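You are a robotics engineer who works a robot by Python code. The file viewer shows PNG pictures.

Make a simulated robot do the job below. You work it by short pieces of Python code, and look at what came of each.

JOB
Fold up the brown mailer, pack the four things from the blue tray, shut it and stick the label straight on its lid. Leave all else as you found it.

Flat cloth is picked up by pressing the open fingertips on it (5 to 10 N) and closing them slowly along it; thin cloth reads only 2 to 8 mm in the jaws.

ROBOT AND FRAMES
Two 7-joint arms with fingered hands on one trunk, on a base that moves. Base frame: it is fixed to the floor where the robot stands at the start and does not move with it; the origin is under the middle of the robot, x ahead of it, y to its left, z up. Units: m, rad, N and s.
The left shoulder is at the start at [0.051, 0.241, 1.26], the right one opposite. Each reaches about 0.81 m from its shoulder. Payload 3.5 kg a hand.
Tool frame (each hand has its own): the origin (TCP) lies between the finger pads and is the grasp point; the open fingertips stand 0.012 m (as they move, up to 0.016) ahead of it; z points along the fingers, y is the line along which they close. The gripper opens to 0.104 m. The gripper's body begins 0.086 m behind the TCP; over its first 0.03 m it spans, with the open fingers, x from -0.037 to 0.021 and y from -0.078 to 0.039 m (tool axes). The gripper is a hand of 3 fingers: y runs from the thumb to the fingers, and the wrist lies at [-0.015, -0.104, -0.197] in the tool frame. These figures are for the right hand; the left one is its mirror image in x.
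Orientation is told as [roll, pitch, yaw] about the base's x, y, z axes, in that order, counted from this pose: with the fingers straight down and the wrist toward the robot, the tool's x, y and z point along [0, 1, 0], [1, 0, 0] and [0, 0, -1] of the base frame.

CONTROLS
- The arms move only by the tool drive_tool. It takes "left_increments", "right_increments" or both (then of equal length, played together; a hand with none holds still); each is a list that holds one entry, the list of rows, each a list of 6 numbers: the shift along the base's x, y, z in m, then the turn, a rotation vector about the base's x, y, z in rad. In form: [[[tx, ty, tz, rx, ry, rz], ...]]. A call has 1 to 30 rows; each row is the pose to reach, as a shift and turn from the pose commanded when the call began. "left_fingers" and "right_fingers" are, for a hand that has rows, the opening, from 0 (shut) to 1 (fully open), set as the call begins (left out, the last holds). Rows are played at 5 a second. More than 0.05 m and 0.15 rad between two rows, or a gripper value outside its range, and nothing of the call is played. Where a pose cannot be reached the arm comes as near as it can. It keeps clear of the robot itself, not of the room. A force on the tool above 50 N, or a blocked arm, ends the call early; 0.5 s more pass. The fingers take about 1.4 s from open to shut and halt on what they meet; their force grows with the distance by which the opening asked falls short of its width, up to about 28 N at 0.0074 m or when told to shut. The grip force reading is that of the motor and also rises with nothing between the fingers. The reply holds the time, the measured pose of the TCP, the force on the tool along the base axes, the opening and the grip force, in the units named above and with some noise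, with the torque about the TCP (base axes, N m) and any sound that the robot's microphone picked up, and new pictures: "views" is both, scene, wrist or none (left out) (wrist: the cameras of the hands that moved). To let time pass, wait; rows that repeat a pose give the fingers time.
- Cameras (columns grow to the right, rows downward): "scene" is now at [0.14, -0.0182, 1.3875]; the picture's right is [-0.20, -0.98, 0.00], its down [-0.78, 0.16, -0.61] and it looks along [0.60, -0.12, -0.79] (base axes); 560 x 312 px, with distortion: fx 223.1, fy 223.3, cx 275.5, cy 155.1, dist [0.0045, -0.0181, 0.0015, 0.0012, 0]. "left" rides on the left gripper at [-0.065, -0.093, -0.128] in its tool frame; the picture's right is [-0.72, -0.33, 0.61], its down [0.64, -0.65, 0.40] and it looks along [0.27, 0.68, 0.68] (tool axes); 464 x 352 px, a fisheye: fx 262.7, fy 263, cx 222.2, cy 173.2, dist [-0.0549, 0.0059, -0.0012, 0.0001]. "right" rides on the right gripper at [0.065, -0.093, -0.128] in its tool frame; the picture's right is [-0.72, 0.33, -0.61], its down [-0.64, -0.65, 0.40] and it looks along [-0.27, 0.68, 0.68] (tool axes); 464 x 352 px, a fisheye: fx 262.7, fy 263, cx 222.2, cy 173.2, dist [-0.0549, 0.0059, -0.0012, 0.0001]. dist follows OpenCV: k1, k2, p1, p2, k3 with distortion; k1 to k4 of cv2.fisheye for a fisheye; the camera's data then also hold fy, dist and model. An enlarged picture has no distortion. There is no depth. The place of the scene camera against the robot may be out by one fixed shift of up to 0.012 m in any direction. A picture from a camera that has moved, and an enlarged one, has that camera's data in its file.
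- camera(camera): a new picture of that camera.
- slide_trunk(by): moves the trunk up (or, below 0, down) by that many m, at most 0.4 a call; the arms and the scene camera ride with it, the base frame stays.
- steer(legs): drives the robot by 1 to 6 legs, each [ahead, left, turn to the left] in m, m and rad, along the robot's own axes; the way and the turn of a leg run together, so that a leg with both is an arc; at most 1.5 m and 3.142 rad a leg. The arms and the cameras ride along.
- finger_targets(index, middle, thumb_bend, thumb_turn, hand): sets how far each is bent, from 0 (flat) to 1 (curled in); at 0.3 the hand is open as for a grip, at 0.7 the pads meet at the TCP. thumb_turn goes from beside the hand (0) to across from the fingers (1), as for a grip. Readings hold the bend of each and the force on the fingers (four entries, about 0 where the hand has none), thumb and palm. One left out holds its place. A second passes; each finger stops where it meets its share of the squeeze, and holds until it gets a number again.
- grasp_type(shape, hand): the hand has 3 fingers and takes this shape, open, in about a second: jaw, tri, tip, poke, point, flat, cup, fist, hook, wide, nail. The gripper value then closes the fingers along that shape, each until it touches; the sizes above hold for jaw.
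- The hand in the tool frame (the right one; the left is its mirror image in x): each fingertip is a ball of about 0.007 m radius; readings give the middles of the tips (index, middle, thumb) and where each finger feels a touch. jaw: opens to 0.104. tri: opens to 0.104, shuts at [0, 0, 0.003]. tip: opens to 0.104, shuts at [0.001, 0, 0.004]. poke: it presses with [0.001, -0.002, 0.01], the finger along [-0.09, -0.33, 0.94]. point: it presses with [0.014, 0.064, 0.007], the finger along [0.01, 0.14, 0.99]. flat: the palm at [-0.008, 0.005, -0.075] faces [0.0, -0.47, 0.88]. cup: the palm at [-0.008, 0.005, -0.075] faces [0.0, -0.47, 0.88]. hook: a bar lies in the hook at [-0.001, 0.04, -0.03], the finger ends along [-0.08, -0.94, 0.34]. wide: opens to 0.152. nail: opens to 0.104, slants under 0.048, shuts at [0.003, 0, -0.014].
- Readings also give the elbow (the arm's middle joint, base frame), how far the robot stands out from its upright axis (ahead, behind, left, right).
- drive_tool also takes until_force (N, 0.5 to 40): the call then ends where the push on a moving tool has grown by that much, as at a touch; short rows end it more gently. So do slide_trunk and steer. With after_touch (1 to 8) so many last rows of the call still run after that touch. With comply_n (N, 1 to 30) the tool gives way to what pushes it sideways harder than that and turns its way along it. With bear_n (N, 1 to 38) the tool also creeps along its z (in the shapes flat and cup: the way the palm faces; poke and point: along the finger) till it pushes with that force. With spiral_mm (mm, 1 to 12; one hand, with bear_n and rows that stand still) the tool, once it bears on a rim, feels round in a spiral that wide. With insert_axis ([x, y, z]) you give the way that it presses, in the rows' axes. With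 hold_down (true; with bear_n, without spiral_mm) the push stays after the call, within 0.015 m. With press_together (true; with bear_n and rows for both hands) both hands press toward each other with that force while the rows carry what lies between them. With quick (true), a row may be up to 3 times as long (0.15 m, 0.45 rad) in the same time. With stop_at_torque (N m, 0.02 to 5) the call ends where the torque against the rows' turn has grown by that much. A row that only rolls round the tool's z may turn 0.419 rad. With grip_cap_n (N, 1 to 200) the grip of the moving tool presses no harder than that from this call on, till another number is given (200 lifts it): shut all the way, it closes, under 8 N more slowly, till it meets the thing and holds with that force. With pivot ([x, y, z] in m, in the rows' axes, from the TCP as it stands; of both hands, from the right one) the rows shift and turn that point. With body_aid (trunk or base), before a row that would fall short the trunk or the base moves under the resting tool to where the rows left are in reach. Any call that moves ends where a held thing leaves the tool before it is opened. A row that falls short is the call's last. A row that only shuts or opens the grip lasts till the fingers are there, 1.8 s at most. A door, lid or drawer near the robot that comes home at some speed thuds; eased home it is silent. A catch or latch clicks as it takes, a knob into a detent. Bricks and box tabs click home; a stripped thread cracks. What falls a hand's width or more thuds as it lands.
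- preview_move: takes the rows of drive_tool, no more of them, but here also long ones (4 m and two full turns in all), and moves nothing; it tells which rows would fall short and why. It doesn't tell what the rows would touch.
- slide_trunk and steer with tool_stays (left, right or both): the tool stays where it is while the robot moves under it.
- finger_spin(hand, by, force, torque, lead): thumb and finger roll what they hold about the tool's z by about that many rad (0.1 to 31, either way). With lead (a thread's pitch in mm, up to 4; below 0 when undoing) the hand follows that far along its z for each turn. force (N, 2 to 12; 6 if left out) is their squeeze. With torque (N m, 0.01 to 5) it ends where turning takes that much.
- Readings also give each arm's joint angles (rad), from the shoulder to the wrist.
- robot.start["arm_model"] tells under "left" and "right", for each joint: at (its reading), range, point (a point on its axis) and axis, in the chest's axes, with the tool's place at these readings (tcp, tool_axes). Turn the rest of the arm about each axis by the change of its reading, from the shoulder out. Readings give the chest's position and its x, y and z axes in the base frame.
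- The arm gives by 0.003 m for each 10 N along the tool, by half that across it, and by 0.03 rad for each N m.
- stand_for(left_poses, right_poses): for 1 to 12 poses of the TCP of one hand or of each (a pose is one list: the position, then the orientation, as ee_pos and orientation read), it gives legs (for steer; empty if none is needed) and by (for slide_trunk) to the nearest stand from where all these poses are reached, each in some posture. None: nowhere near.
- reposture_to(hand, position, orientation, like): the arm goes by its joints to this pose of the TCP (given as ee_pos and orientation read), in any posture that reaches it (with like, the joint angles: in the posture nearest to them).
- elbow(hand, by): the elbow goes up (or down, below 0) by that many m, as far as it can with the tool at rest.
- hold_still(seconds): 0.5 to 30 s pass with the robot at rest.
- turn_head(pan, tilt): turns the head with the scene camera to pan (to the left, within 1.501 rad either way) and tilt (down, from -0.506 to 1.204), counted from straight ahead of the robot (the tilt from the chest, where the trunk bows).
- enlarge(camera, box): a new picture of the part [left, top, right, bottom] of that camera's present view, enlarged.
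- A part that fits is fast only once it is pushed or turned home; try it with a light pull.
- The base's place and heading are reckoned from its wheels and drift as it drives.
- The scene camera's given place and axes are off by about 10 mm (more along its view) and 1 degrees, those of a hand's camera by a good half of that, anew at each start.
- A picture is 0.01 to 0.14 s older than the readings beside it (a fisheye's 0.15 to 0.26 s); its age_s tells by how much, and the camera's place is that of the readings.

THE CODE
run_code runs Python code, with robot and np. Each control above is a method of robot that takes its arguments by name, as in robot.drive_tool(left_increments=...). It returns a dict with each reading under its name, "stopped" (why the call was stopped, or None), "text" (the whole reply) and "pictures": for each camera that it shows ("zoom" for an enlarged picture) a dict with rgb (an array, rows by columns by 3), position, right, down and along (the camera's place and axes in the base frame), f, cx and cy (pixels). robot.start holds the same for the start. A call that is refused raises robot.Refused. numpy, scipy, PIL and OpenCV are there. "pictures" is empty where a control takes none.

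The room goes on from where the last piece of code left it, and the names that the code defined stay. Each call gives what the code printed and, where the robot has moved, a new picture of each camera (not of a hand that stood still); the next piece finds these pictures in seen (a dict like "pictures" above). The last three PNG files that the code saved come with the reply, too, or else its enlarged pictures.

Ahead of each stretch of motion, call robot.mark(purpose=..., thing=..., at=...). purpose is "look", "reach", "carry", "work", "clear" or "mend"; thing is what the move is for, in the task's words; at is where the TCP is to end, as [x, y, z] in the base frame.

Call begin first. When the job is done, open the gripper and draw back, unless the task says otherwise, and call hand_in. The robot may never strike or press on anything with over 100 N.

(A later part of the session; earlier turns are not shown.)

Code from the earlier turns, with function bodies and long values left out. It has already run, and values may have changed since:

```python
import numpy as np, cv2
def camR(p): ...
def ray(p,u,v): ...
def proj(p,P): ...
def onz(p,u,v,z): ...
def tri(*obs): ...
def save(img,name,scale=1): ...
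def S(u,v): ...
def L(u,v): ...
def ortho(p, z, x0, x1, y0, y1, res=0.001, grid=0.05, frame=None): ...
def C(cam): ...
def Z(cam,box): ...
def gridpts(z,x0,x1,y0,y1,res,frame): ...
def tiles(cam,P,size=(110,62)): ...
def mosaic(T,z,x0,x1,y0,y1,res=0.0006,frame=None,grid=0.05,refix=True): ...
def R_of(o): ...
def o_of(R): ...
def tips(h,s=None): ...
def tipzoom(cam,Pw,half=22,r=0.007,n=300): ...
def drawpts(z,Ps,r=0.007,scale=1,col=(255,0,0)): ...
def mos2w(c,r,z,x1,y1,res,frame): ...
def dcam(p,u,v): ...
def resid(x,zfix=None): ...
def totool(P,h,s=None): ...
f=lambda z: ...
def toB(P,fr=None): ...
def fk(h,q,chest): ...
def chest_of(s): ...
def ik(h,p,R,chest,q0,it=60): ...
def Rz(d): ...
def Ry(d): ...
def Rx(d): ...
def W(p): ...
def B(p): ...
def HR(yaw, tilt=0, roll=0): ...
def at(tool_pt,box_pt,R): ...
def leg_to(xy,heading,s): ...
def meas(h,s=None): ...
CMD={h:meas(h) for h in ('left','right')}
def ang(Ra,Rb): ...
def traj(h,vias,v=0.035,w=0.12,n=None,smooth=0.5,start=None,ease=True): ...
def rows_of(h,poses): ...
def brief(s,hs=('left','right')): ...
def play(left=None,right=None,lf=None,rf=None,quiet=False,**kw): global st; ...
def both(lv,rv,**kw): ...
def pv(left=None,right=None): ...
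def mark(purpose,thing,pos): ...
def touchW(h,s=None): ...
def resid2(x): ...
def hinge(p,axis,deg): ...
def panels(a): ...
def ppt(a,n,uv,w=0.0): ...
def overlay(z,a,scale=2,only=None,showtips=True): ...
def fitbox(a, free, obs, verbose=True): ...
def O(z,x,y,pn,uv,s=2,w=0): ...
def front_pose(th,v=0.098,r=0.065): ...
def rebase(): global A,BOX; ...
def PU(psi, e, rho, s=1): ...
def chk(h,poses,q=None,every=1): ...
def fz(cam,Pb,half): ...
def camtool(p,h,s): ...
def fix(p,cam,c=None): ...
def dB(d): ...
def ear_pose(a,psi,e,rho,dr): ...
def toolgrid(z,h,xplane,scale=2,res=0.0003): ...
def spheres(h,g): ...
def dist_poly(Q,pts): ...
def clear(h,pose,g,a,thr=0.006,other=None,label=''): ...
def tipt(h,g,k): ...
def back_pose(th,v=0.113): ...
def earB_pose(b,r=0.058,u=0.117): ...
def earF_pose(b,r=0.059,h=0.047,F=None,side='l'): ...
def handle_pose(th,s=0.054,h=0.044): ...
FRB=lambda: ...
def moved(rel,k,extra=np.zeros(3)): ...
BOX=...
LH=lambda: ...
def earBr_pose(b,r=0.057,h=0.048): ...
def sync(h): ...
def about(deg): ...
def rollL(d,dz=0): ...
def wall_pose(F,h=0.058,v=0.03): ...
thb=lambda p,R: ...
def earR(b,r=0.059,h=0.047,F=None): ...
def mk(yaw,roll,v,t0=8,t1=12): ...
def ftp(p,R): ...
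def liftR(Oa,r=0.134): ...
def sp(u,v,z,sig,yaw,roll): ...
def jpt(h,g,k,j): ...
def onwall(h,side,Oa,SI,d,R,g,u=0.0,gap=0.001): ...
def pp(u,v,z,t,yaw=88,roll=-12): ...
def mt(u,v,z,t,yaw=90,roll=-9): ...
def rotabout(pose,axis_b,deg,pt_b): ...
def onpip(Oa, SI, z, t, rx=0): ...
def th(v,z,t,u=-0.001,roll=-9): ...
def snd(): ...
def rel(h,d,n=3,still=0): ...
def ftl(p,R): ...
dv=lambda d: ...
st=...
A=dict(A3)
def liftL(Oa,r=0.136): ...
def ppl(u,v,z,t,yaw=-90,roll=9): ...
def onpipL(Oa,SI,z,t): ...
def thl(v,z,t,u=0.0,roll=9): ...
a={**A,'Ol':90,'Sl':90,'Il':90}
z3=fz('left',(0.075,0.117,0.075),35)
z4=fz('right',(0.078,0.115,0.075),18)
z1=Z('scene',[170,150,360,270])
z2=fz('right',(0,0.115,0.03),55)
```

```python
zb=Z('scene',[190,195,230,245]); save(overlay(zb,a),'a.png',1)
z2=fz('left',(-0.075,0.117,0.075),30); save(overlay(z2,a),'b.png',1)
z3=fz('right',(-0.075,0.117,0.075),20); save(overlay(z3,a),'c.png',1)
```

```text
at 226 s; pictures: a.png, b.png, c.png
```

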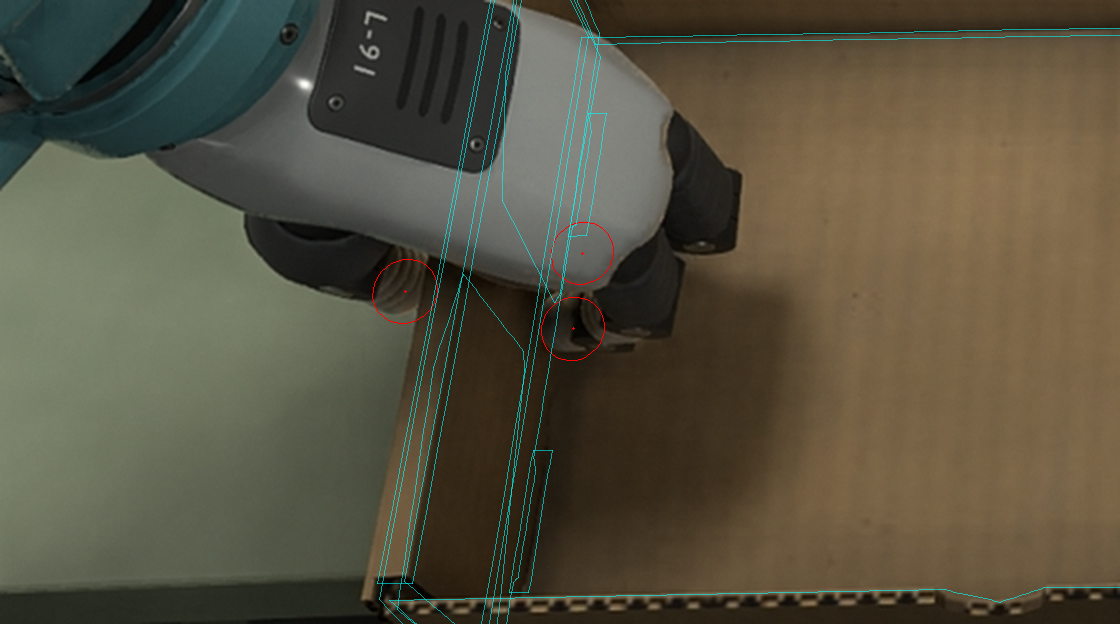

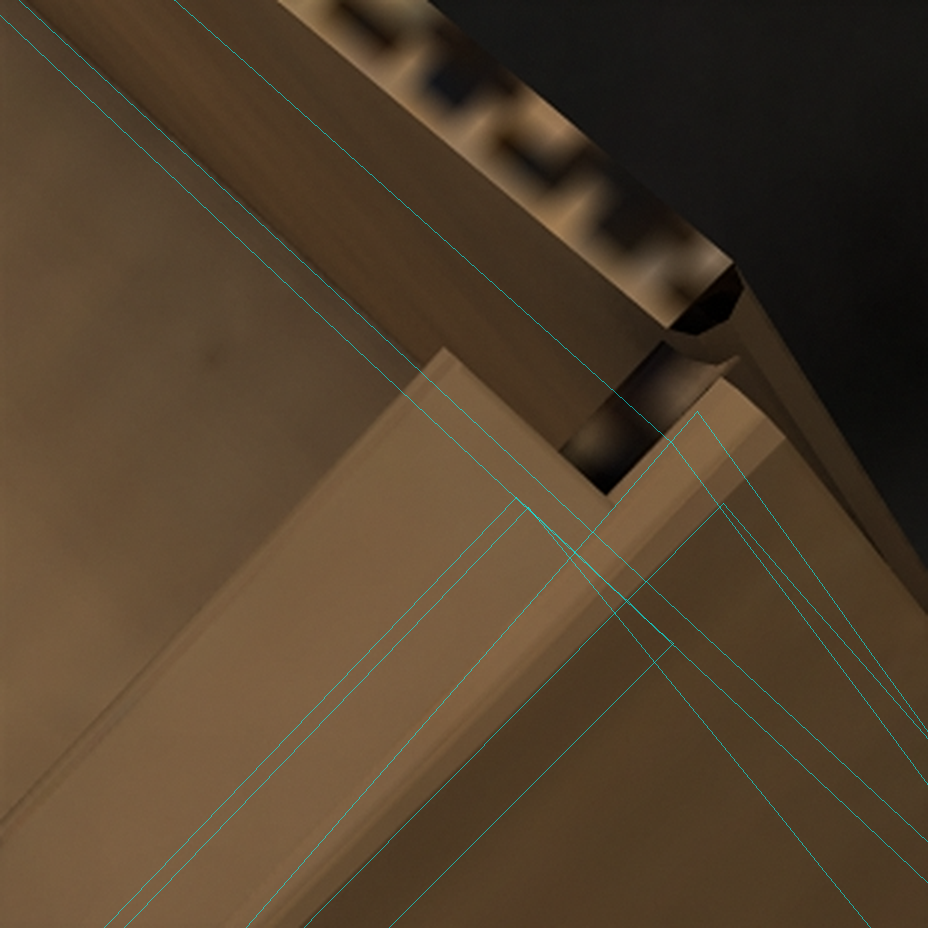

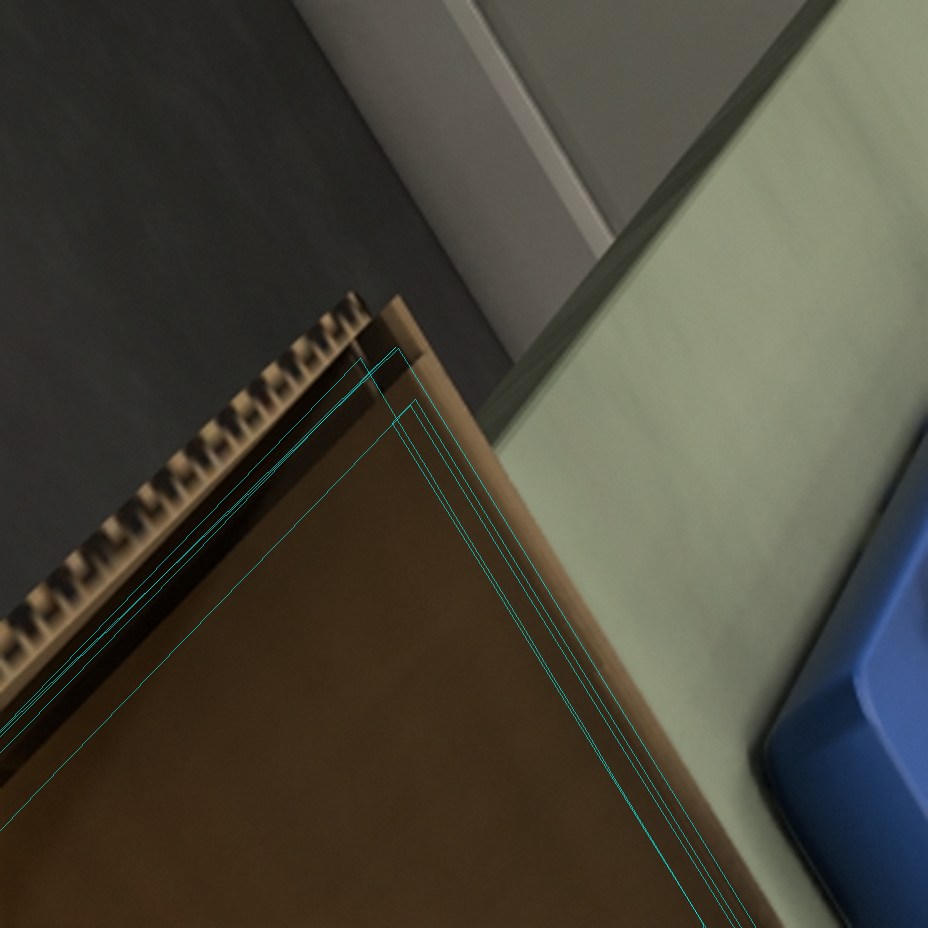

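```python
def tri3(obs,s=2):
    M=np.zeros((3,3)); b=np.zeros(3); rs=[]
    for z,x,y in obs:
        o,d=ray(z,(x+.5)/s-.5,(y+.5)/s-.5); Pm=np.eye(3)-np.outer(d,d); M+=Pm; b+=Pm@o; rs.append((o,Pm))
    X=np.linalg.solve(M,b); return X,[round(float(np.linalg.norm(Pm@(X-o)))*1000,1) for o,Pm in rs]
X,res=tri3([(z2,445,347),(z3,422,352),(zb,405,578)]); c=B(X); print(c,res)
TTl=np.array(st['left_fingertips'][2])
vs=float(np.clip(c[1]+0.003,0.115,0.122))
p,R=CMD['left']; Rn=HR(-90,-12,6)
v=[(p+dv((0,-0.003,0.004)),R),(p+dv((0.002,-0.004,0.052)),R),(at(TTl,(0.008,vs+0.008,0.094),Rn),Rn),(at(TTl,(0.010,vs,0.091),Rn),Rn)]
T=traj('left',v,v=[0.006,0.025,0.015,0.01],smooth=0.3)
for i,ps in enumerate(T): clear('left',ps,0.22,a,thr=0.002,label=str(i)+str(B(ps[0]+ps[1]@TTl).round(3)))
mark('work','top of the left side wall of the mailer',at(TTl,(0.010,vs,0.084),Rn))
play(left=T)
z2=fz('left',(0.01,0.12,0.08),60); save(overlay(z2,a),'b.png',1)
zb=Z('scene',[190,195,230,245]); save(overlay(zb,a),'a.png',1)
```

```text
[-0.078   0.116   0.0774] [0.6, 1.1, 1.2]
0[-0.     0.142  0.037] {'i_tip|Il': 2}
1[0.    0.141 0.053] {}
2[0.001 0.14  0.077] {}
3[0.005 0.133 0.09 ] {}
4[0.009 0.123 0.092] {}
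5[0.01  0.119 0.091] {}
t 227.6 stopped: None
  left tcpB [0.0103 0.0997 0.0886] err [-0.0003  0.0001 -0.0015] 0.005 F [0.2 0.1 0.1] w 0.0238 g 0.1 ff [0.1, 0.0, 0.0, 0.0, 0.0, 0.1]
     tipsB [[0.0046, 0.0832, 0.0806], [0.0228, 0.0817, 0.0826], [0.0097, 0.1191, 0.0896]]
  right tcpB [-0.0007 -0.1199  0.032 ] err [ 0.0007 -0.0015 -0.0009] 0.010 F [ 0.1 -0.1  0.2] w 0.0216 g 0.1 ff [0.1, 0.1, 0.0, 0.0, 0.1, 0.0]
     tipsB [[-0.0058, -0.1044, 0.0256], [0.0102, -0.104, 0.0269], [-0.0003, -0.1387, 0.0317]]
   | left joints allow a turn about the tool's z of: [4.887, -0.873]
at 228 s; pictures: scene, left, b.png, a.png
```

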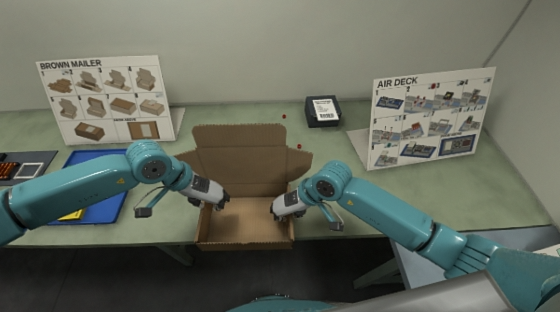

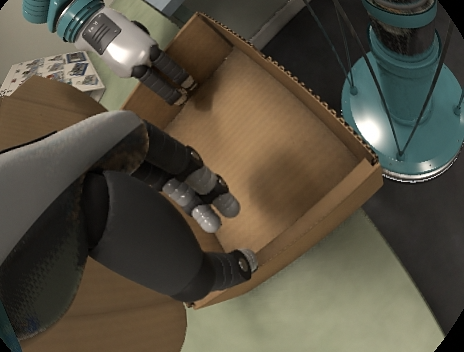

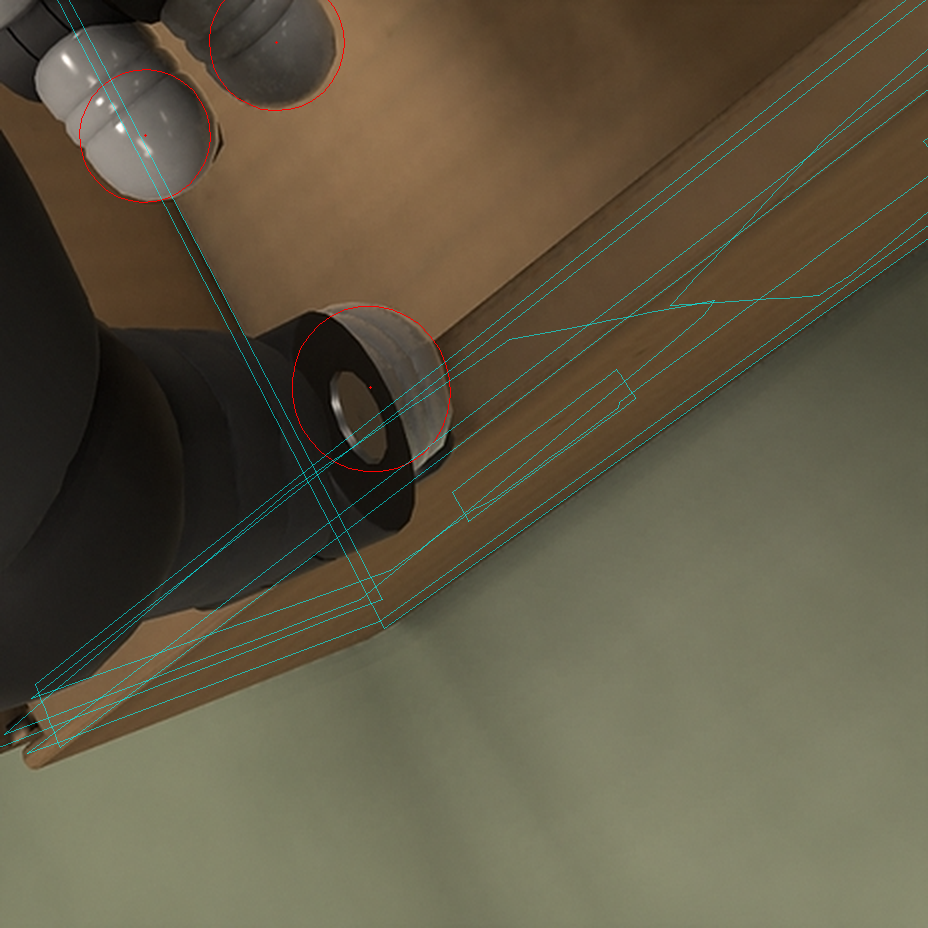

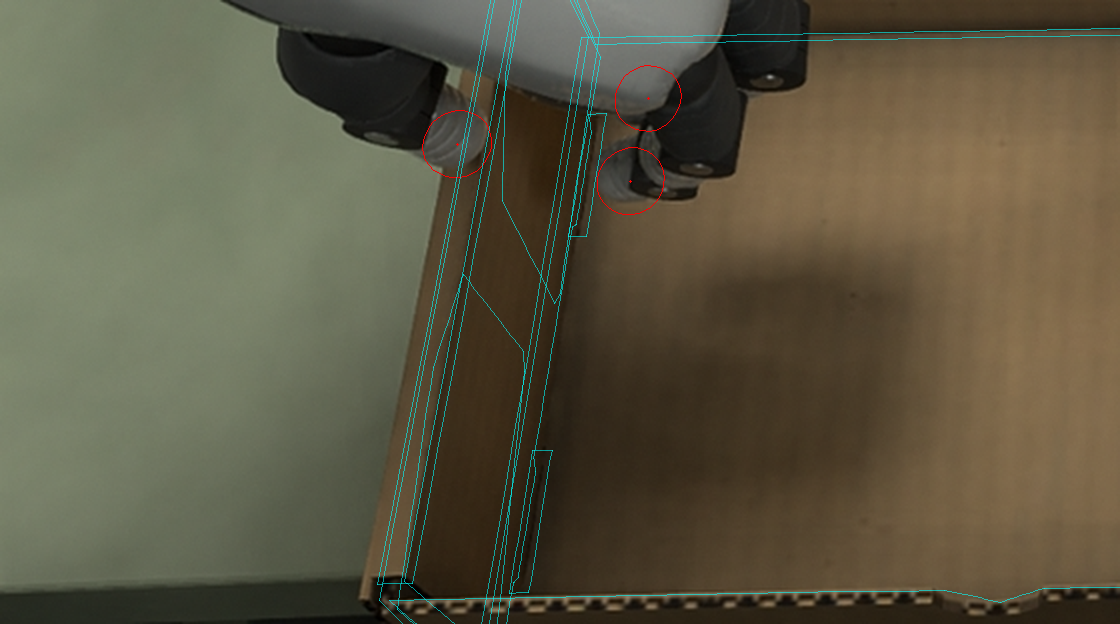

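```python
p,R=CMD['left']; T=[(p+np.array([0,0,-0.003*k]),R) for k in range(1,6)]; keep=T[-1]
play(left=T+[T[-1]]); snd(); CMD['left']=keep if not st['stopped'] else CMD['left']
print(st['left_fingertips'])
z2=fz('right',(-0.042,0.112,0.003),18); save(z2['rgb'],'a.png',1)
z3=fz('right',(0,0.115,0.05),55); save(z3['rgb'],'c.png',1)
```

```text
t 229.3 stopped: None
  left tcpB [0.0113 0.0986 0.0823] err [ 0.0009 -0.0011  0.0078] 0.010 F [-2.   1.4 16.4] w 0.0237 g 0.0 ff [0.0, 0.0, 0.0, 0.1, 15.3, 0.0]
     tipsB [[0.0057, 0.0821, 0.0742], [0.024, 0.0805, 0.0762], [0.011, 0.1191, 0.0843]]
  right tcpB [-0.0015 -0.1201  0.0321] err [-0.0001 -0.0017 -0.0008] 0.010 F [ 0.5 -0.3  0.2] w 0.0216 g 0.1 ff [0.1, 0.1, 0.0, 0.1, 0.0, 0.0]
     tipsB [[-0.0066, -0.1046, 0.0257], [0.0094, -0.1042, 0.027], [-0.0011, -0.1389, 0.0318]]
   | left_touch: [-, -, [0.0019, -0.0233, 0.0112]]
   | left joints allow a turn about the tool's z of: [4.887, -0.873]
   | heard: click, click
SOUND: ['heard: click, click']
[[-0.0065, 0.0177, 0.0037], [0.0119, 0.0192, 0.0033], [-0.0001, -0.0205, 0.0025]]
at 229 s; pictures: scene, left, a.png, c.png
```

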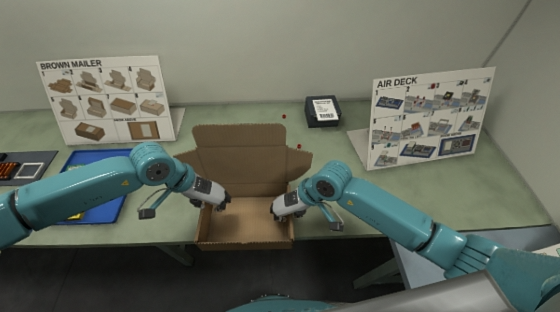

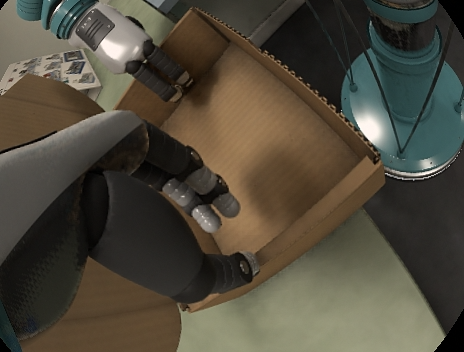

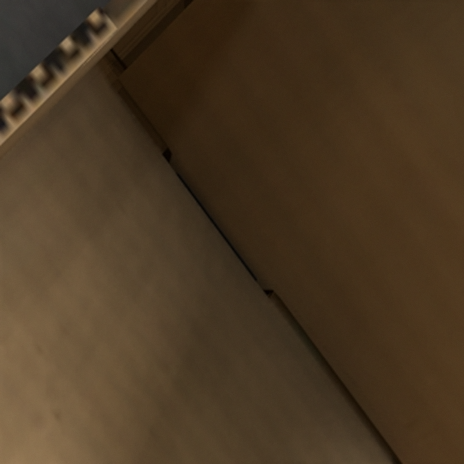

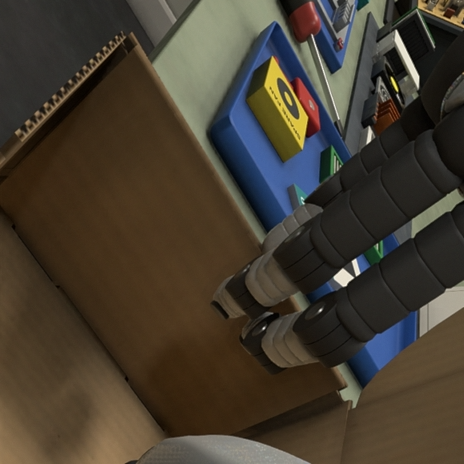

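```python
zs=C('scene')
IT={}
for n,px in dict(fan=(143,420),flt=(106,413),filt=(142,353),book=(210,362)).items():
    IT[n]=B(onz(zs,px[0]/2,px[1]/2,0.82)); print(n,IT[n].round(3),W(IT[n]).round(3))
print('label',B(onz(zs,653/2,238/2,0.88)).round(3),'spacers',B(onz(zs,599/2,292/2,0.805)).round(3),B(onz(zs,568/2,233/2,0.805)).round(3))
print('chest',B(np.array(st['chest position'])).round(3), st['trunk travel left (down, up)'],st['stands out'])
def pl(p,R): return [float(x) for x in list(W(p))+list(o_of(R))]
for yaw in (20,45):
    poses=[pl((*IT[n][:2],0.015),HR(yaw,10,0)) for n in IT]+[pl((0.07,0.05,0.02),HR(-20,5,0)),pl((0.07,-0.05,0.02),HR(-30,5,0))]
    r=robot.stand_for(left_poses=poses); print(yaw,r['text'])
zt=Z('scene',[20,135,160,240]); save(zt['rgb'],'a.png',2)
```

```text
fan [0.037 0.541 0.018] [0.493 0.48  0.82 ]
flt [0.049 0.608 0.018] [0.489 0.548 0.82 ]
filt [0.157 0.607 0.018] [0.594 0.574 0.82 ]
book [0.137 0.481 0.018] [0.606 0.446 0.82 ]
label [ 0.348 -0.27   0.078] spacers [ 0.284 -0.173  0.003] [ 0.445 -0.121  0.003]
chest [-0.348 -0.067  0.53 ] [-0.425, 0.329] [0.453, 0.24, 0.448, 0.441]
20 legs: []
by: -0.4
45 legs: []
by: -0.3
at 229 s; pictures: scene, a.png
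```

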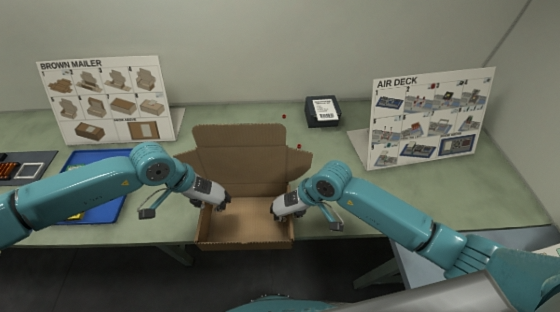

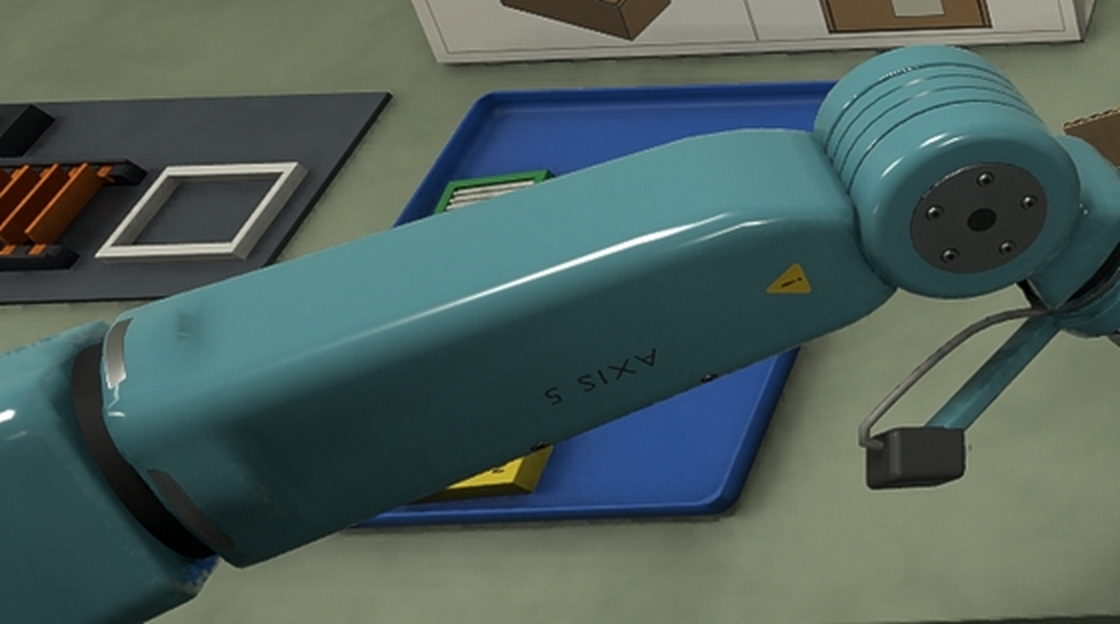

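```python
print('leg foot',B(onz(zs,192,263,0.0)).round(3),B(onz(zs,360,287,0.0)).round(3))
pl_,Rl=CMD['left']; pr,Rr=CMD['right']
parkL=(W((-0.07,0.15,0.135)),HR(-5,22,0))
TL=traj('left',[(pl_+dv((0,0,0.02)),Rl),(pl_+dv((-0.015,0.005,0.055)),HR(-78,-6,6)),parkL],v=0.025,w=0.13,smooth=0.5)
n=len(TL); hold=4
TR=[(pr,Rr)]*hold+traj('right',[(pr+dv((0.08,0,0.0015)),Rr)],n=n-hold)
r=pv(left=TL,right=TR); print(n)
if r['text'].count('every row')>=1 and 'fall short' not in r['text']:
    mark('carry','the folded mailer, back onto the table',TR[-1][0])
    play(left=TL,right=TR,rf=0.0,lf=0.6,grip_cap_n=200); snd()
z1=Z('scene',[170,110,360,260]); save(z1['rgb'],'b.png',2)
```

```text
leg foot [ 0.056  0.425 -0.802] [-0.085 -0.548 -0.802]
PREVIEW 14 rows: every row is in reach
left fingertips at the last pose, as now bent (base frame): [[0.504, 0.072, 0.94], [0.502, 0.089, 0.94], [0.466, 0.072, 0.926]]
right fingertips at the last pose, as now bent (base frame): [[0.686, -0.136, 0.83], [0.702, -0.132, 0.831], [0.7, -0.169, 0.835]]
14
t 233.2 stopped: None
  left tcpB [-0.0706  0.1498  0.1347] err [-0.0006 -0.0002 -0.0003] 0.004 F [0.3 1.2 0.2] w 0.0628 g 0.1 ff [0.1, 0.0, 0.1, 0.0, 0.1, 0.0]
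     tipsB [[-0.0351, 0.1405, 0.1455], [-0.033, 0.1569, 0.1451], [-0.1052, 0.1522, 0.1171]]
  right tcpB [ 0.0804 -0.1187  0.0338] err [ 0.0018 -0.0002 -0.0006] 0.011 F [-0.5  0.3 -0.6] w 0.0035 g 27.8 ff [14.7, 11.1, 0.0, 0.0, 25.7, 0.0]
     tipsB [[0.0728, -0.1114, 0.0298], [0.0915, -0.1105, 0.03], [0.081, -0.1304, 0.0326]]
   | right_touch: [[0.0072, 0.003, 0.0038], [-0.011, 0.0041, 0.0042], [0.0002, -0.0056, 0.002]]
   | left joints allow a turn about the tool's z of: [5.411, 0.0]
   | right joints allow a turn about the tool's z of: [0.698, -1.745]
SOUND: []
at 233 s; pictures: scene, right, left, b.png
```

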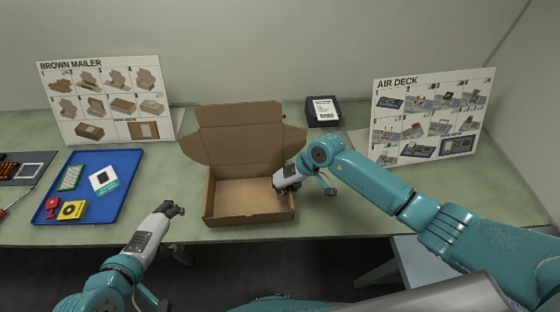

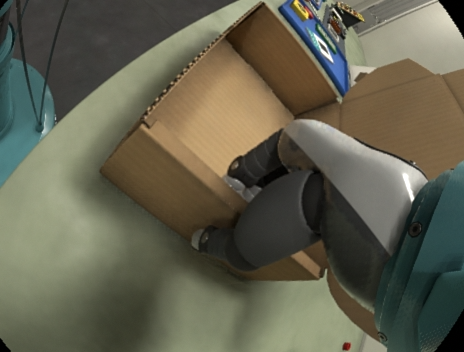

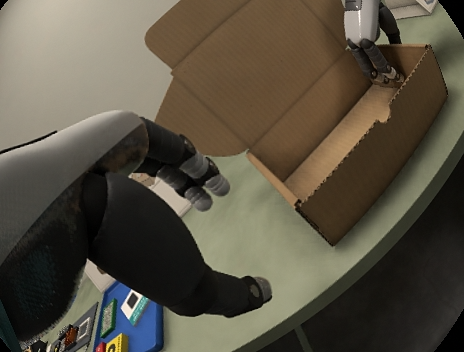

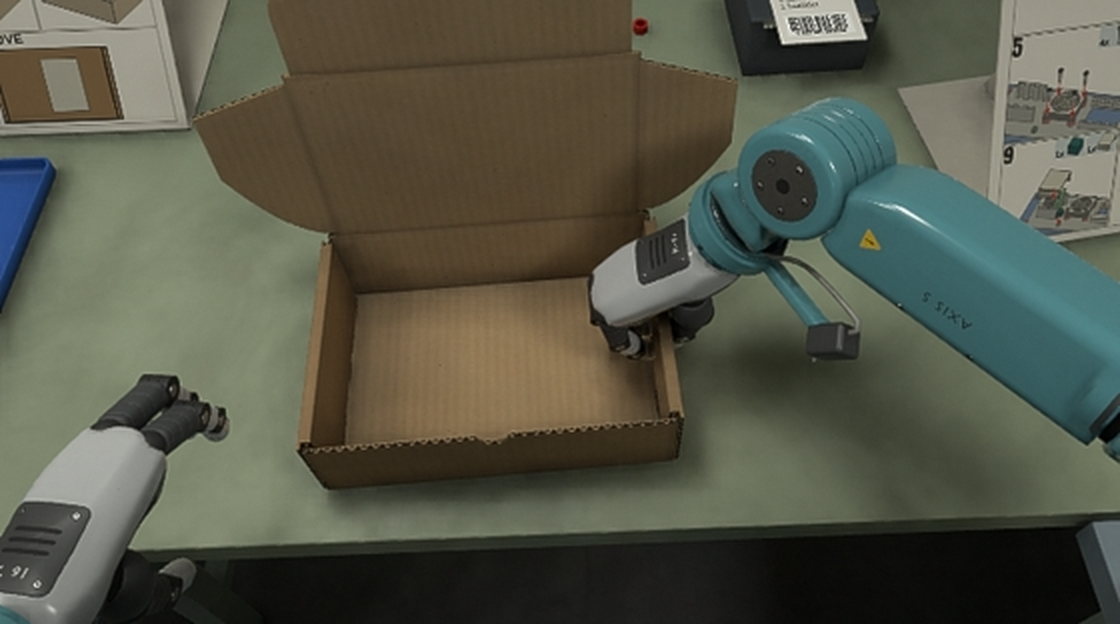

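```python
zt0=Z('scene',[25,155,135,230]); save(zt0['rgb'],'a.png',2)
zlab0=Z('scene',[298,88,348,134]); save(zlab0['rgb'],'c.png',2)
x,y,hd=st['robot x, y, heading']; d=dv((0.0,0.17,0))
leg=[float(d[0]*np.cos(hd)+d[1]*np.sin(hd)),float(-d[0]*np.sin(hd)+d[1]*np.cos(hd)),0.0]; print(leg)
mark('carry','the folded mailer, next to the blue tray',CMD['right'][0]+d)
st=robot.steer(legs=[leg]); brief(st,['left','right']); snd(); sync('left'); sync('right'); print(st['robot x, y, heading'])
z1=Z('scene',[170,110,360,260]); save(z1['rgb'],'b.png',2)
```

```text
[0.030480245936281708, 0.16724519307789923, 0.0]
t 235.0 stopped: None
  left tcpB [-0.0708  0.3179  0.1344] err [-0.0006  0.168  -0.0005] 0.003 F [-0.4  0.  -0.1] w 0.0628 g 0.0 ff [0.1, 0.0, 0.0, 0.1, 0.0, 0.1]
     tipsB [[-0.0353, 0.3087, 0.1452], [-0.0332, 0.3251, 0.1448], [-0.1054, 0.3202, 0.1168]]
  right tcpB [0.0787 0.0495 0.0346] err [-0.0006  0.168   0.0004] 0.007 F [-0.  -0.1 -0.4] w 0.0035 g 28.4 ff [16.0, 9.7, 0.0, 0.0, 25.3, 0.0]
     tipsB [[0.0712, 0.0567, 0.0306], [0.0898, 0.0576, 0.0308], [0.0781, 0.0376, 0.0327]]
   | right_touch: [[0.0061, 0.0021, 0.0042], [-0.0114, 0.0041, 0.0038], [0.0012, -0.0068, 0.0017]]
SOUND: []
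[0.211, -0.0474, 0.43]
at 235 s; pictures: scene, right, left, a.png, c.png, b.png
```

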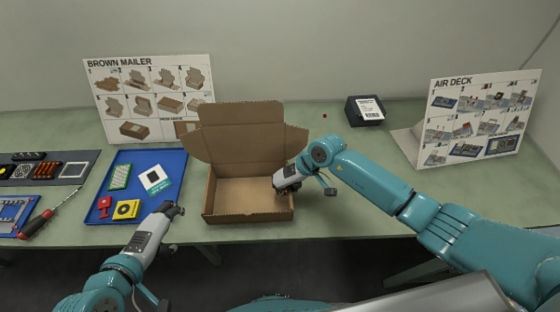

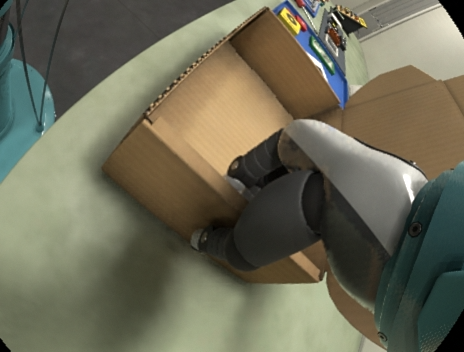

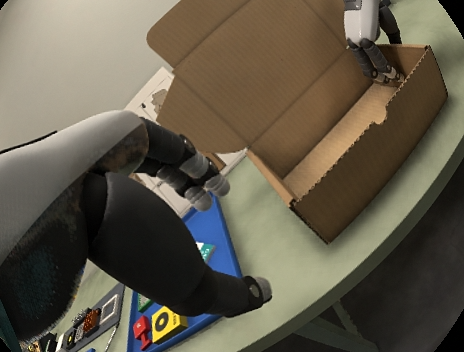

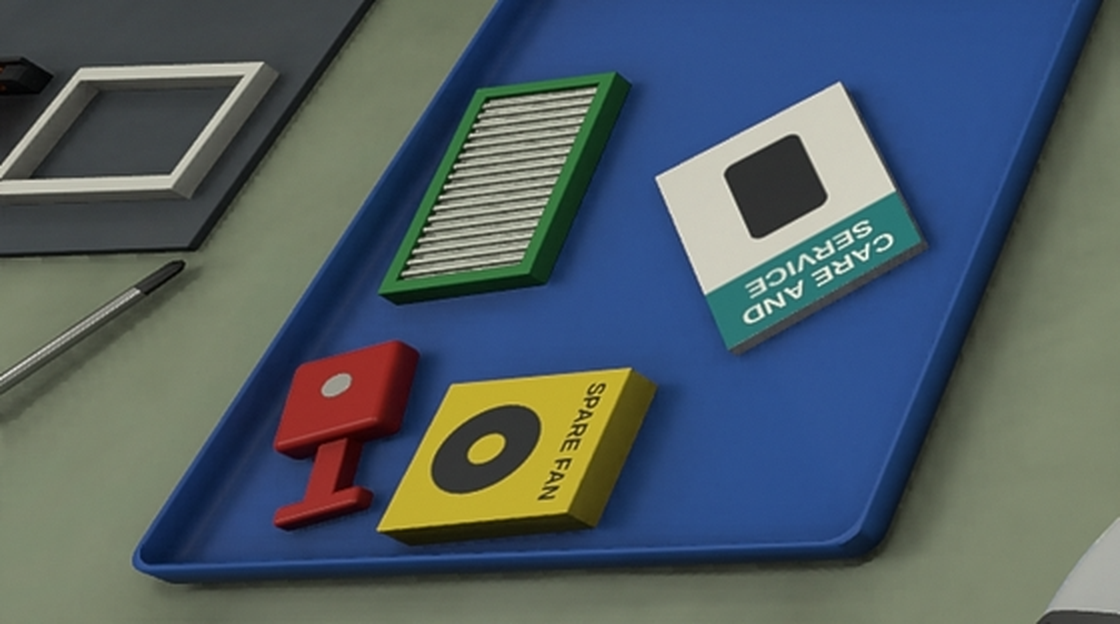

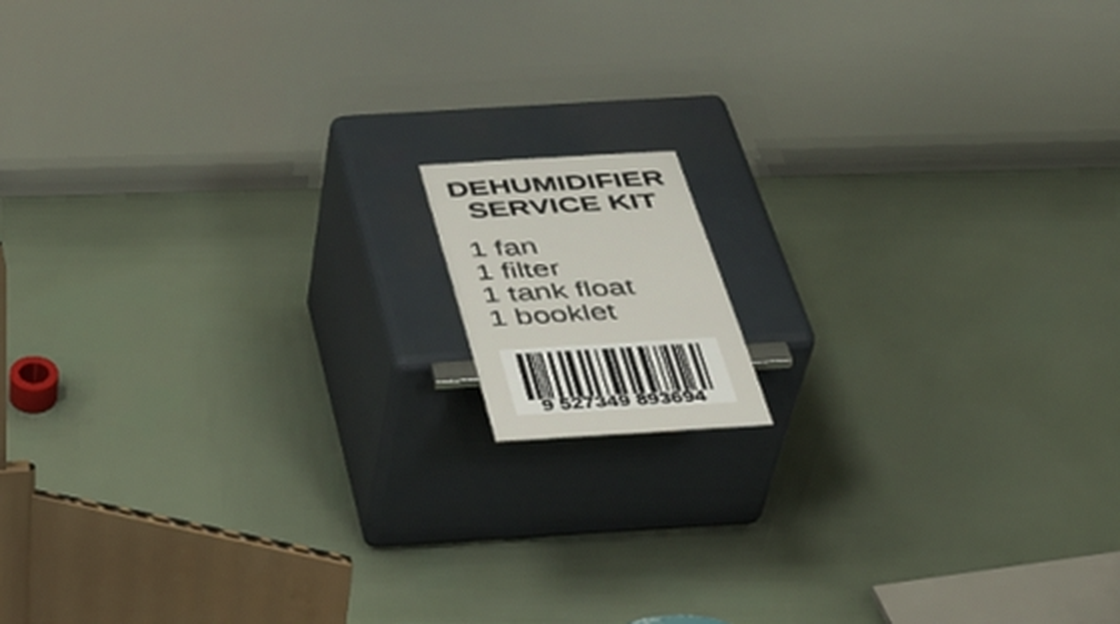

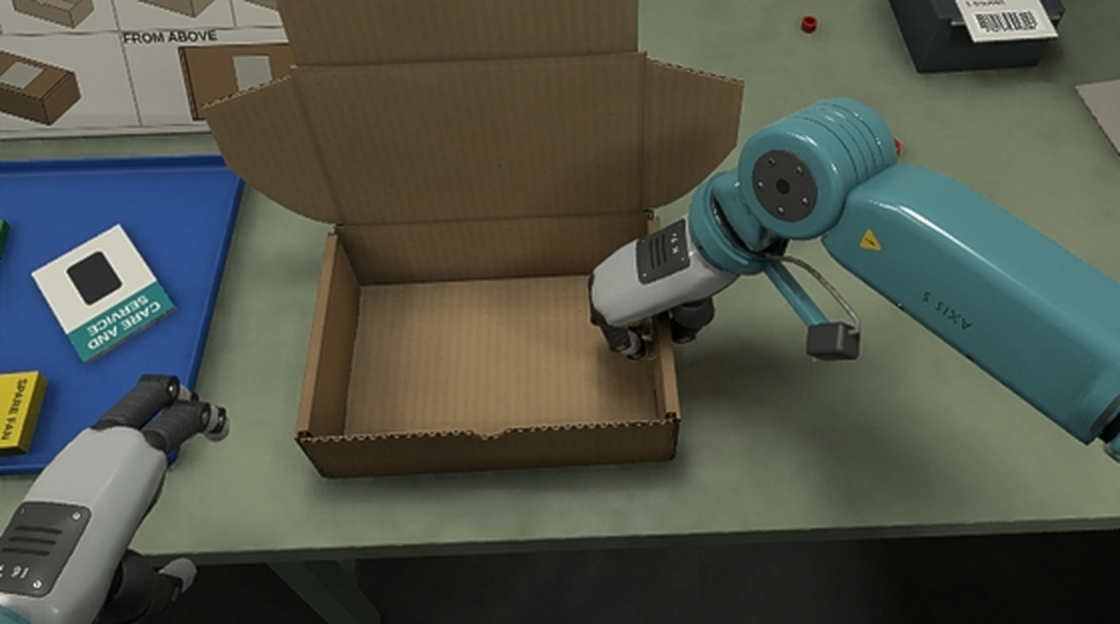

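```python
zt1=Z('scene',[78,155,188,228]); save(zt1['rgb'],'a.png',2)
obs=[O(z1,296,437,'F',(-.154,.1205)),O(z1,680,419,'F',(-.154,-.1205)),O(z1,324,479,'base',(-.0805,.124),w=-.003),O(z1,676,460,'base',(-.0805,-.124),w=-.003),O(z1,338,225,'B',(.155,.1205)),O(z1,652,211,'B',(.155,-.1205)),O(z1,202,106,'Wl',(.2788,.178)),O(z1,744,82,'Wr',(.2788,-.178)),O(z1,362,285,'base',(.079,.113)),O(z1,291,68,'L',(.3085,.1125)),O(z1,646,54,'L',(.3085,-.1125))]
A.update(Ol=90,Sl=90,Il=90,eFl=90,eBl=90,eFr=90,eBr=90)
A3=fitbox({**A,'du':0.08,'dv':0.17},['du','dv','rz','F','B','L'],obs)
OLD=dict(BOX); A=dict(A3); rebase(); print(BOX)
save(overlay(z1,A),'b.png',1)
zl=fz('left',B(W((0,0,0))) * 0+np.array([-0.02,0.39,0.01]),60); save(zl['rgb'],'c.png',2)
```

```text
{'du': 0.0765, 'dv': 0.1675, 'rz': 2.2473, 'F': 87.3733, 'B': 83.3497, 'L': 1.3175} res mm [4.1 3.6 1.5 2.1 3.1 0.8 0.6 1.1 1.3 0.8 1. ]
{'o': array([0.6227, 0.1276, 0.802 ]), 'yaw': 16.326570954655494}
at 235 s; pictures: a.png, b.png, c.png
```

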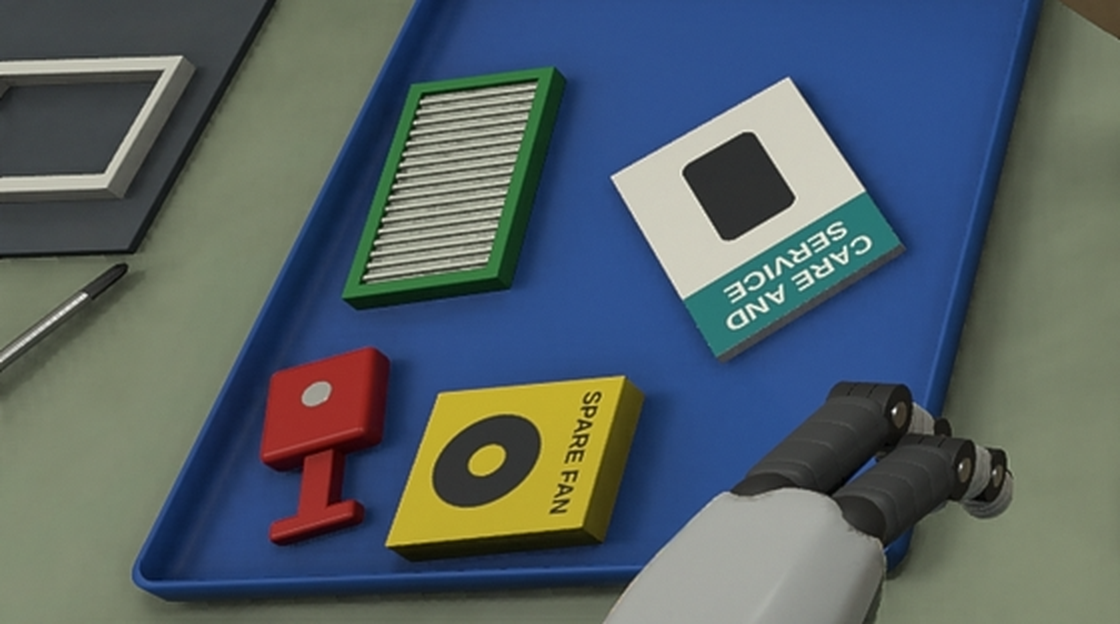

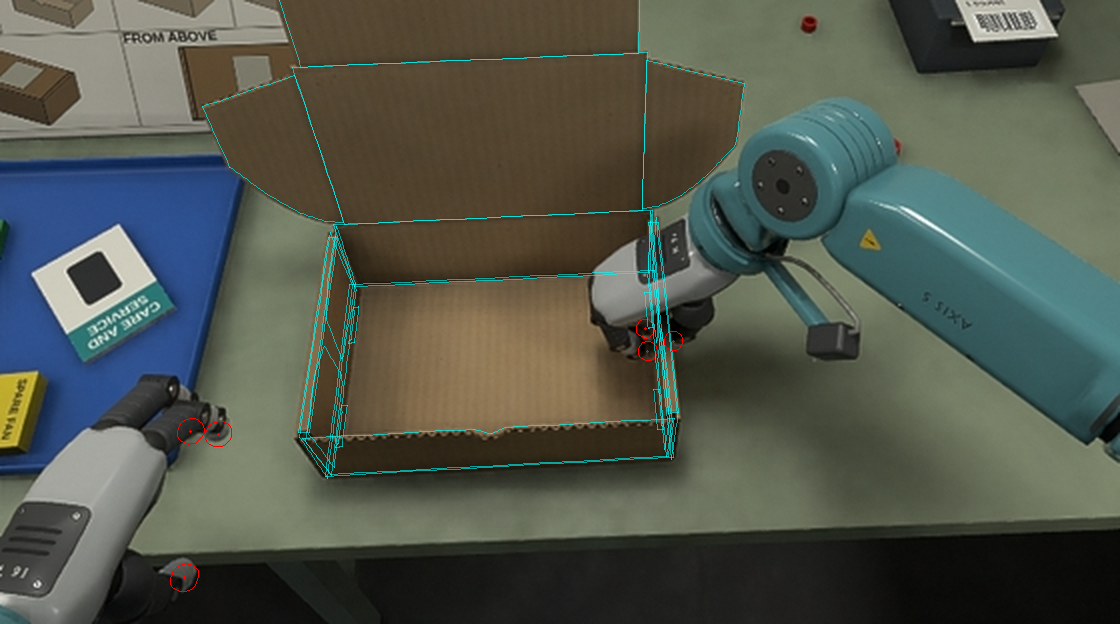

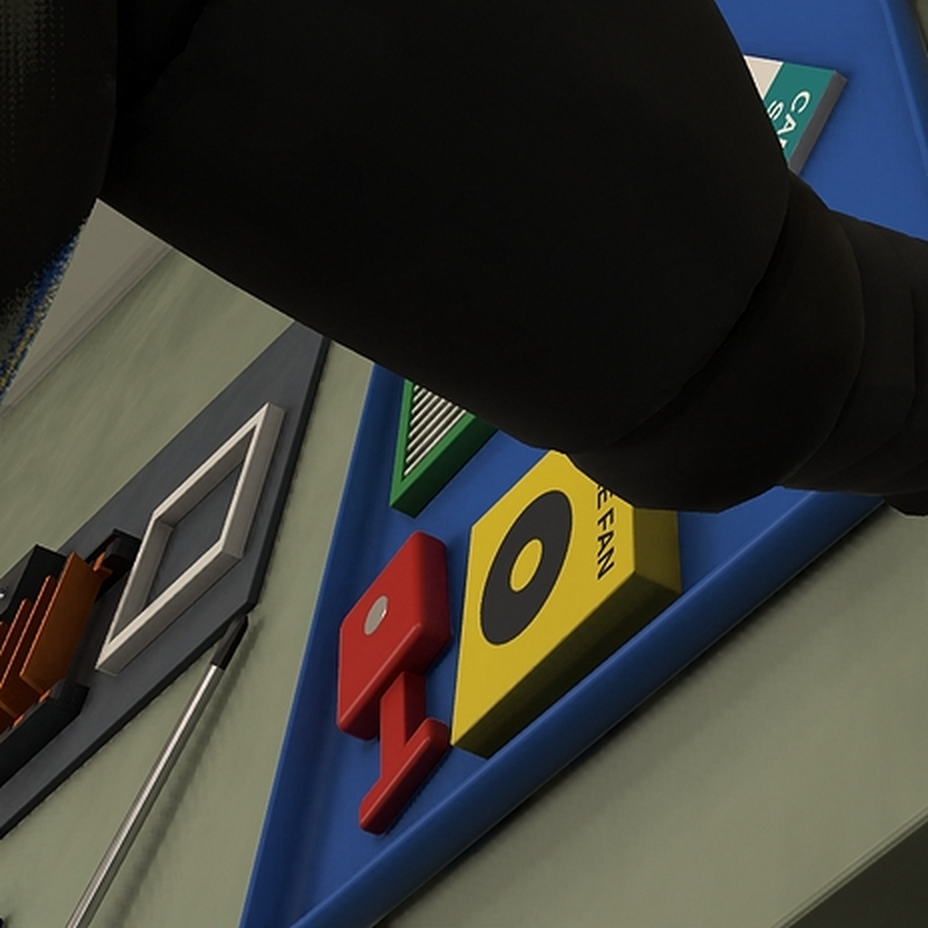

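```python
def T3_(name,obs):
    X,res=tri3(obs); print(name,B(X).round(4),res); return B(X)
P={}
P['fanFL']=T3_('fan top FL',[(zt1,386,546),(zl,452,743)]); T3_('  scene only',[(zt1,386,546),(zt0,377,531)])
P['fanFR']=T3_('fan top FR',[(zt1,584,526),(zl,635,571)]); T3_('  scene only',[(zt1,584,526),(zt0,570,512)])
P['fanBL']=T3_('fan top BL',[(zt1,438,392),(zl,470,529)])
T3_('fan bottom FR',[(zt1,604,542),(zl,681,592)]); T3_('fan bottom FL',[(zt1,408,560),(zl,484,756)])
T3_('filt top FL',[(zt1,342,298),(zl,390,507)]); T3_('filt bot FL',[(zt1,358,309),(zl,413,517)])
T3_('book top R',[(zt1,900,242),(zl,838,70)]); T3_('book bot R',[(zt1,907,250),(zl,847,79)])
T3_('float dot',[(zt1,316,393),(zl,377,615)]); T3_('float T left',[(zt1,274,532),(zl,369,817)])
def on(z,x,y,zz,s=2): return B(onz(z,(x+.5)/s-.5,(y+.5)/s-.5,0.802+zz))
```

```text
fan top FL [-0.0544  0.406   0.0161] [0.7, 0.7]
  scene only [-0.0579  0.3984  0.0258] [0.2, 0.2]
fan top FR [-0.0503  0.3412  0.0146] [1.0, 1.0]
  scene only [-0.0538  0.3342  0.0241] [0.1, 0.1]
fan top BL [0.0038 0.4104 0.0157] [1.0, 1.0]
fan bottom FR [-0.0503  0.3412  0.0001] [0.7, 0.7]
fan bottom FL [-0.0573  0.4017  0.0094] [1.0, 1.0]
filt top FL [0.0485 0.4655 0.0102] [1.0, 1.0]
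filt bot FL [0.0483 0.4648 0.0015] [1.1, 1.1]
book top R [0.0657 0.2609 0.0035] [0.3, 0.3]
book bot R [ 0.0643  0.2602 -0.0005] [0.5, 0.5]
float dot [0.0075 0.4569 0.0128] [0.8, 0.8]
float T left [-0.0421  0.4564  0.0044] [0.8, 0.8]
at 235 s; pictures: none, as the robot has not moved
```

```python
Q={}
Q['fan']=np.array([on(zt1,*p,0.0155) for p in [(386,546),(584,526),(625,375),(438,392)]])
Q['filt']=np.array([on(zt1,*p,0.0100) for p in [(342,298),(498,277),(555,66),(412,84)]])
Q['book']=np.array([on(zt1,*p,0.0040) for p in [(718,356),(900,242),(789,77),(611,177)]])
Q['float']=np.array([on(zt1,*p,0.0128) for p in [(259,462),(366,432),(379,345),(270,372)]])
Q['T']=np.array([on(zt1,*p,0.0055) for p in [(270,532),(361,506)]])
Q['stem']=np.array([on(zt1,*p,0.007) for p in [(300,508),(327,502),(334,452),(304,458)]])
for k,q in Q.items():
    e=np.roll(q,-1,0)-q; print(k,'c',q.mean(0).round(4),'\n',q[:,:2].round(4).tolist(),'len',np.linalg.norm(e,axis=1).round(4),'ang',np.degrees(np.arctan2(e[:,1],e[:,0])).round(1))
for p in [(150,585),(600,570),(140,565),(270,290),(400,30),(1030,20),(945,380)]: print(p,[on(zt1,*p,zz).round(3).tolist() for zz in (0.012,0.018)])
T3_('rim?',[(zt1,386,546),(zl,452,743)])
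for p in [(300,915),(600,675),(880,490)]: print(p,[on(zl,*p,zz).round(3).tolist() for zz in (0.012,0.018)])
for p in [(245,915),(320,590),(372,375)]: print(p,[on(zl,*p,zz).round(3).tolist() for zz in (0.012,0.018)])
zr=fz('right',(0.0,0.33,0.01),45); save(zr['rgb'],'a.png',2)
```

```text
fan c [-0.023   0.3747  0.0155] 
 [[-0.0537, 0.4059], [-0.0502, 0.3397], [0.0075, 0.3434], [0.0045, 0.4096]] len [0.0663 0.0579 0.0662 0.0583] ang [ -87.     3.7   92.6 -176.4]
filt c [0.1019 0.4424 0.01  ] 
 [[0.0491, 0.4648], [0.055, 0.4086], [0.1548, 0.4201], [0.1489, 0.476]] len [0.0565 0.1005 0.0563 0.1004] ang [ -84.     6.6   96.  -173.6]
book c [0.0838 0.322  0.004 ] 
 [[0.0195, 0.3183], [0.0654, 0.261], [0.148, 0.3251], [0.1023, 0.3837]] len [0.0735 0.1045 0.0743 0.1055] ang [ -51.3   37.8  127.9 -141.7]
float c [0.0043 0.4537 0.0128] 
 [[-0.0183, 0.4655], [-0.0087, 0.4318], [0.0266, 0.4407], [0.0176, 0.4767]] len [0.0351 0.0364 0.0371 0.0376] ang [ -74.1   14.2  104.  -162.8]
T c [-0.0379  0.4422  0.0055] 
 [[-0.0419, 0.4564], [-0.0339, 0.428]] len [0.0295 0.0295] ang [-74.2 105.8]
stem c [-0.0236  0.4469  0.007 ] 
 [[-0.0341, 0.4483], [-0.0323, 0.4396], [-0.0131, 0.4448], [-0.0148, 0.4547]] len [0.0089 0.02   0.0101 0.0203] ang [ -78.7   15.2  100.  -161.5]
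(150, 585) [[-0.062, 0.484, 0.012], [-0.064, 0.479, 0.018]]
(600, 570) [[-0.065, 0.331, 0.012], [-0.068, 0.328, 0.018]]
(140, 565) [[-0.054, 0.491, 0.012], [-0.057, 0.486, 0.018]]
(270, 290) [[0.053, 0.492, 0.012], [0.049, 0.487, 0.018]]
(400, 30) [[0.176, 0.49, 0.012], [0.171, 0.485, 0.018]]
(1030, 20) [[0.166, 0.226, 0.012], [0.161, 0.224, 0.018]]
(945, 380) [[0.001, 0.227, 0.012], [-0.002, 0.224, 0.018]]
rim? [-0.0544  0.406   0.0161] [0.7, 0.7]
(300, 915) [[-0.06, 0.469, 0.012], [-0.066, 0.458, 0.018]]
(600, 675) [[-0.065, 0.357, 0.012], [-0.071, 0.35, 0.018]]
(880, 490) [[-0.078, 0.268, 0.012], [-0.083, 0.263, 0.018]]
(245, 915) [[-0.048, 0.496, 0.012], [-0.054, 0.485, 0.018]]
(320, 590) [[0.038, 0.496, 0.012], [0.029, 0.485, 0.018]]
(372, 375) [[0.119, 0.495, 0.012], [0.108, 0.483, 0.018]]
at 235 s; pictures: a.png
```

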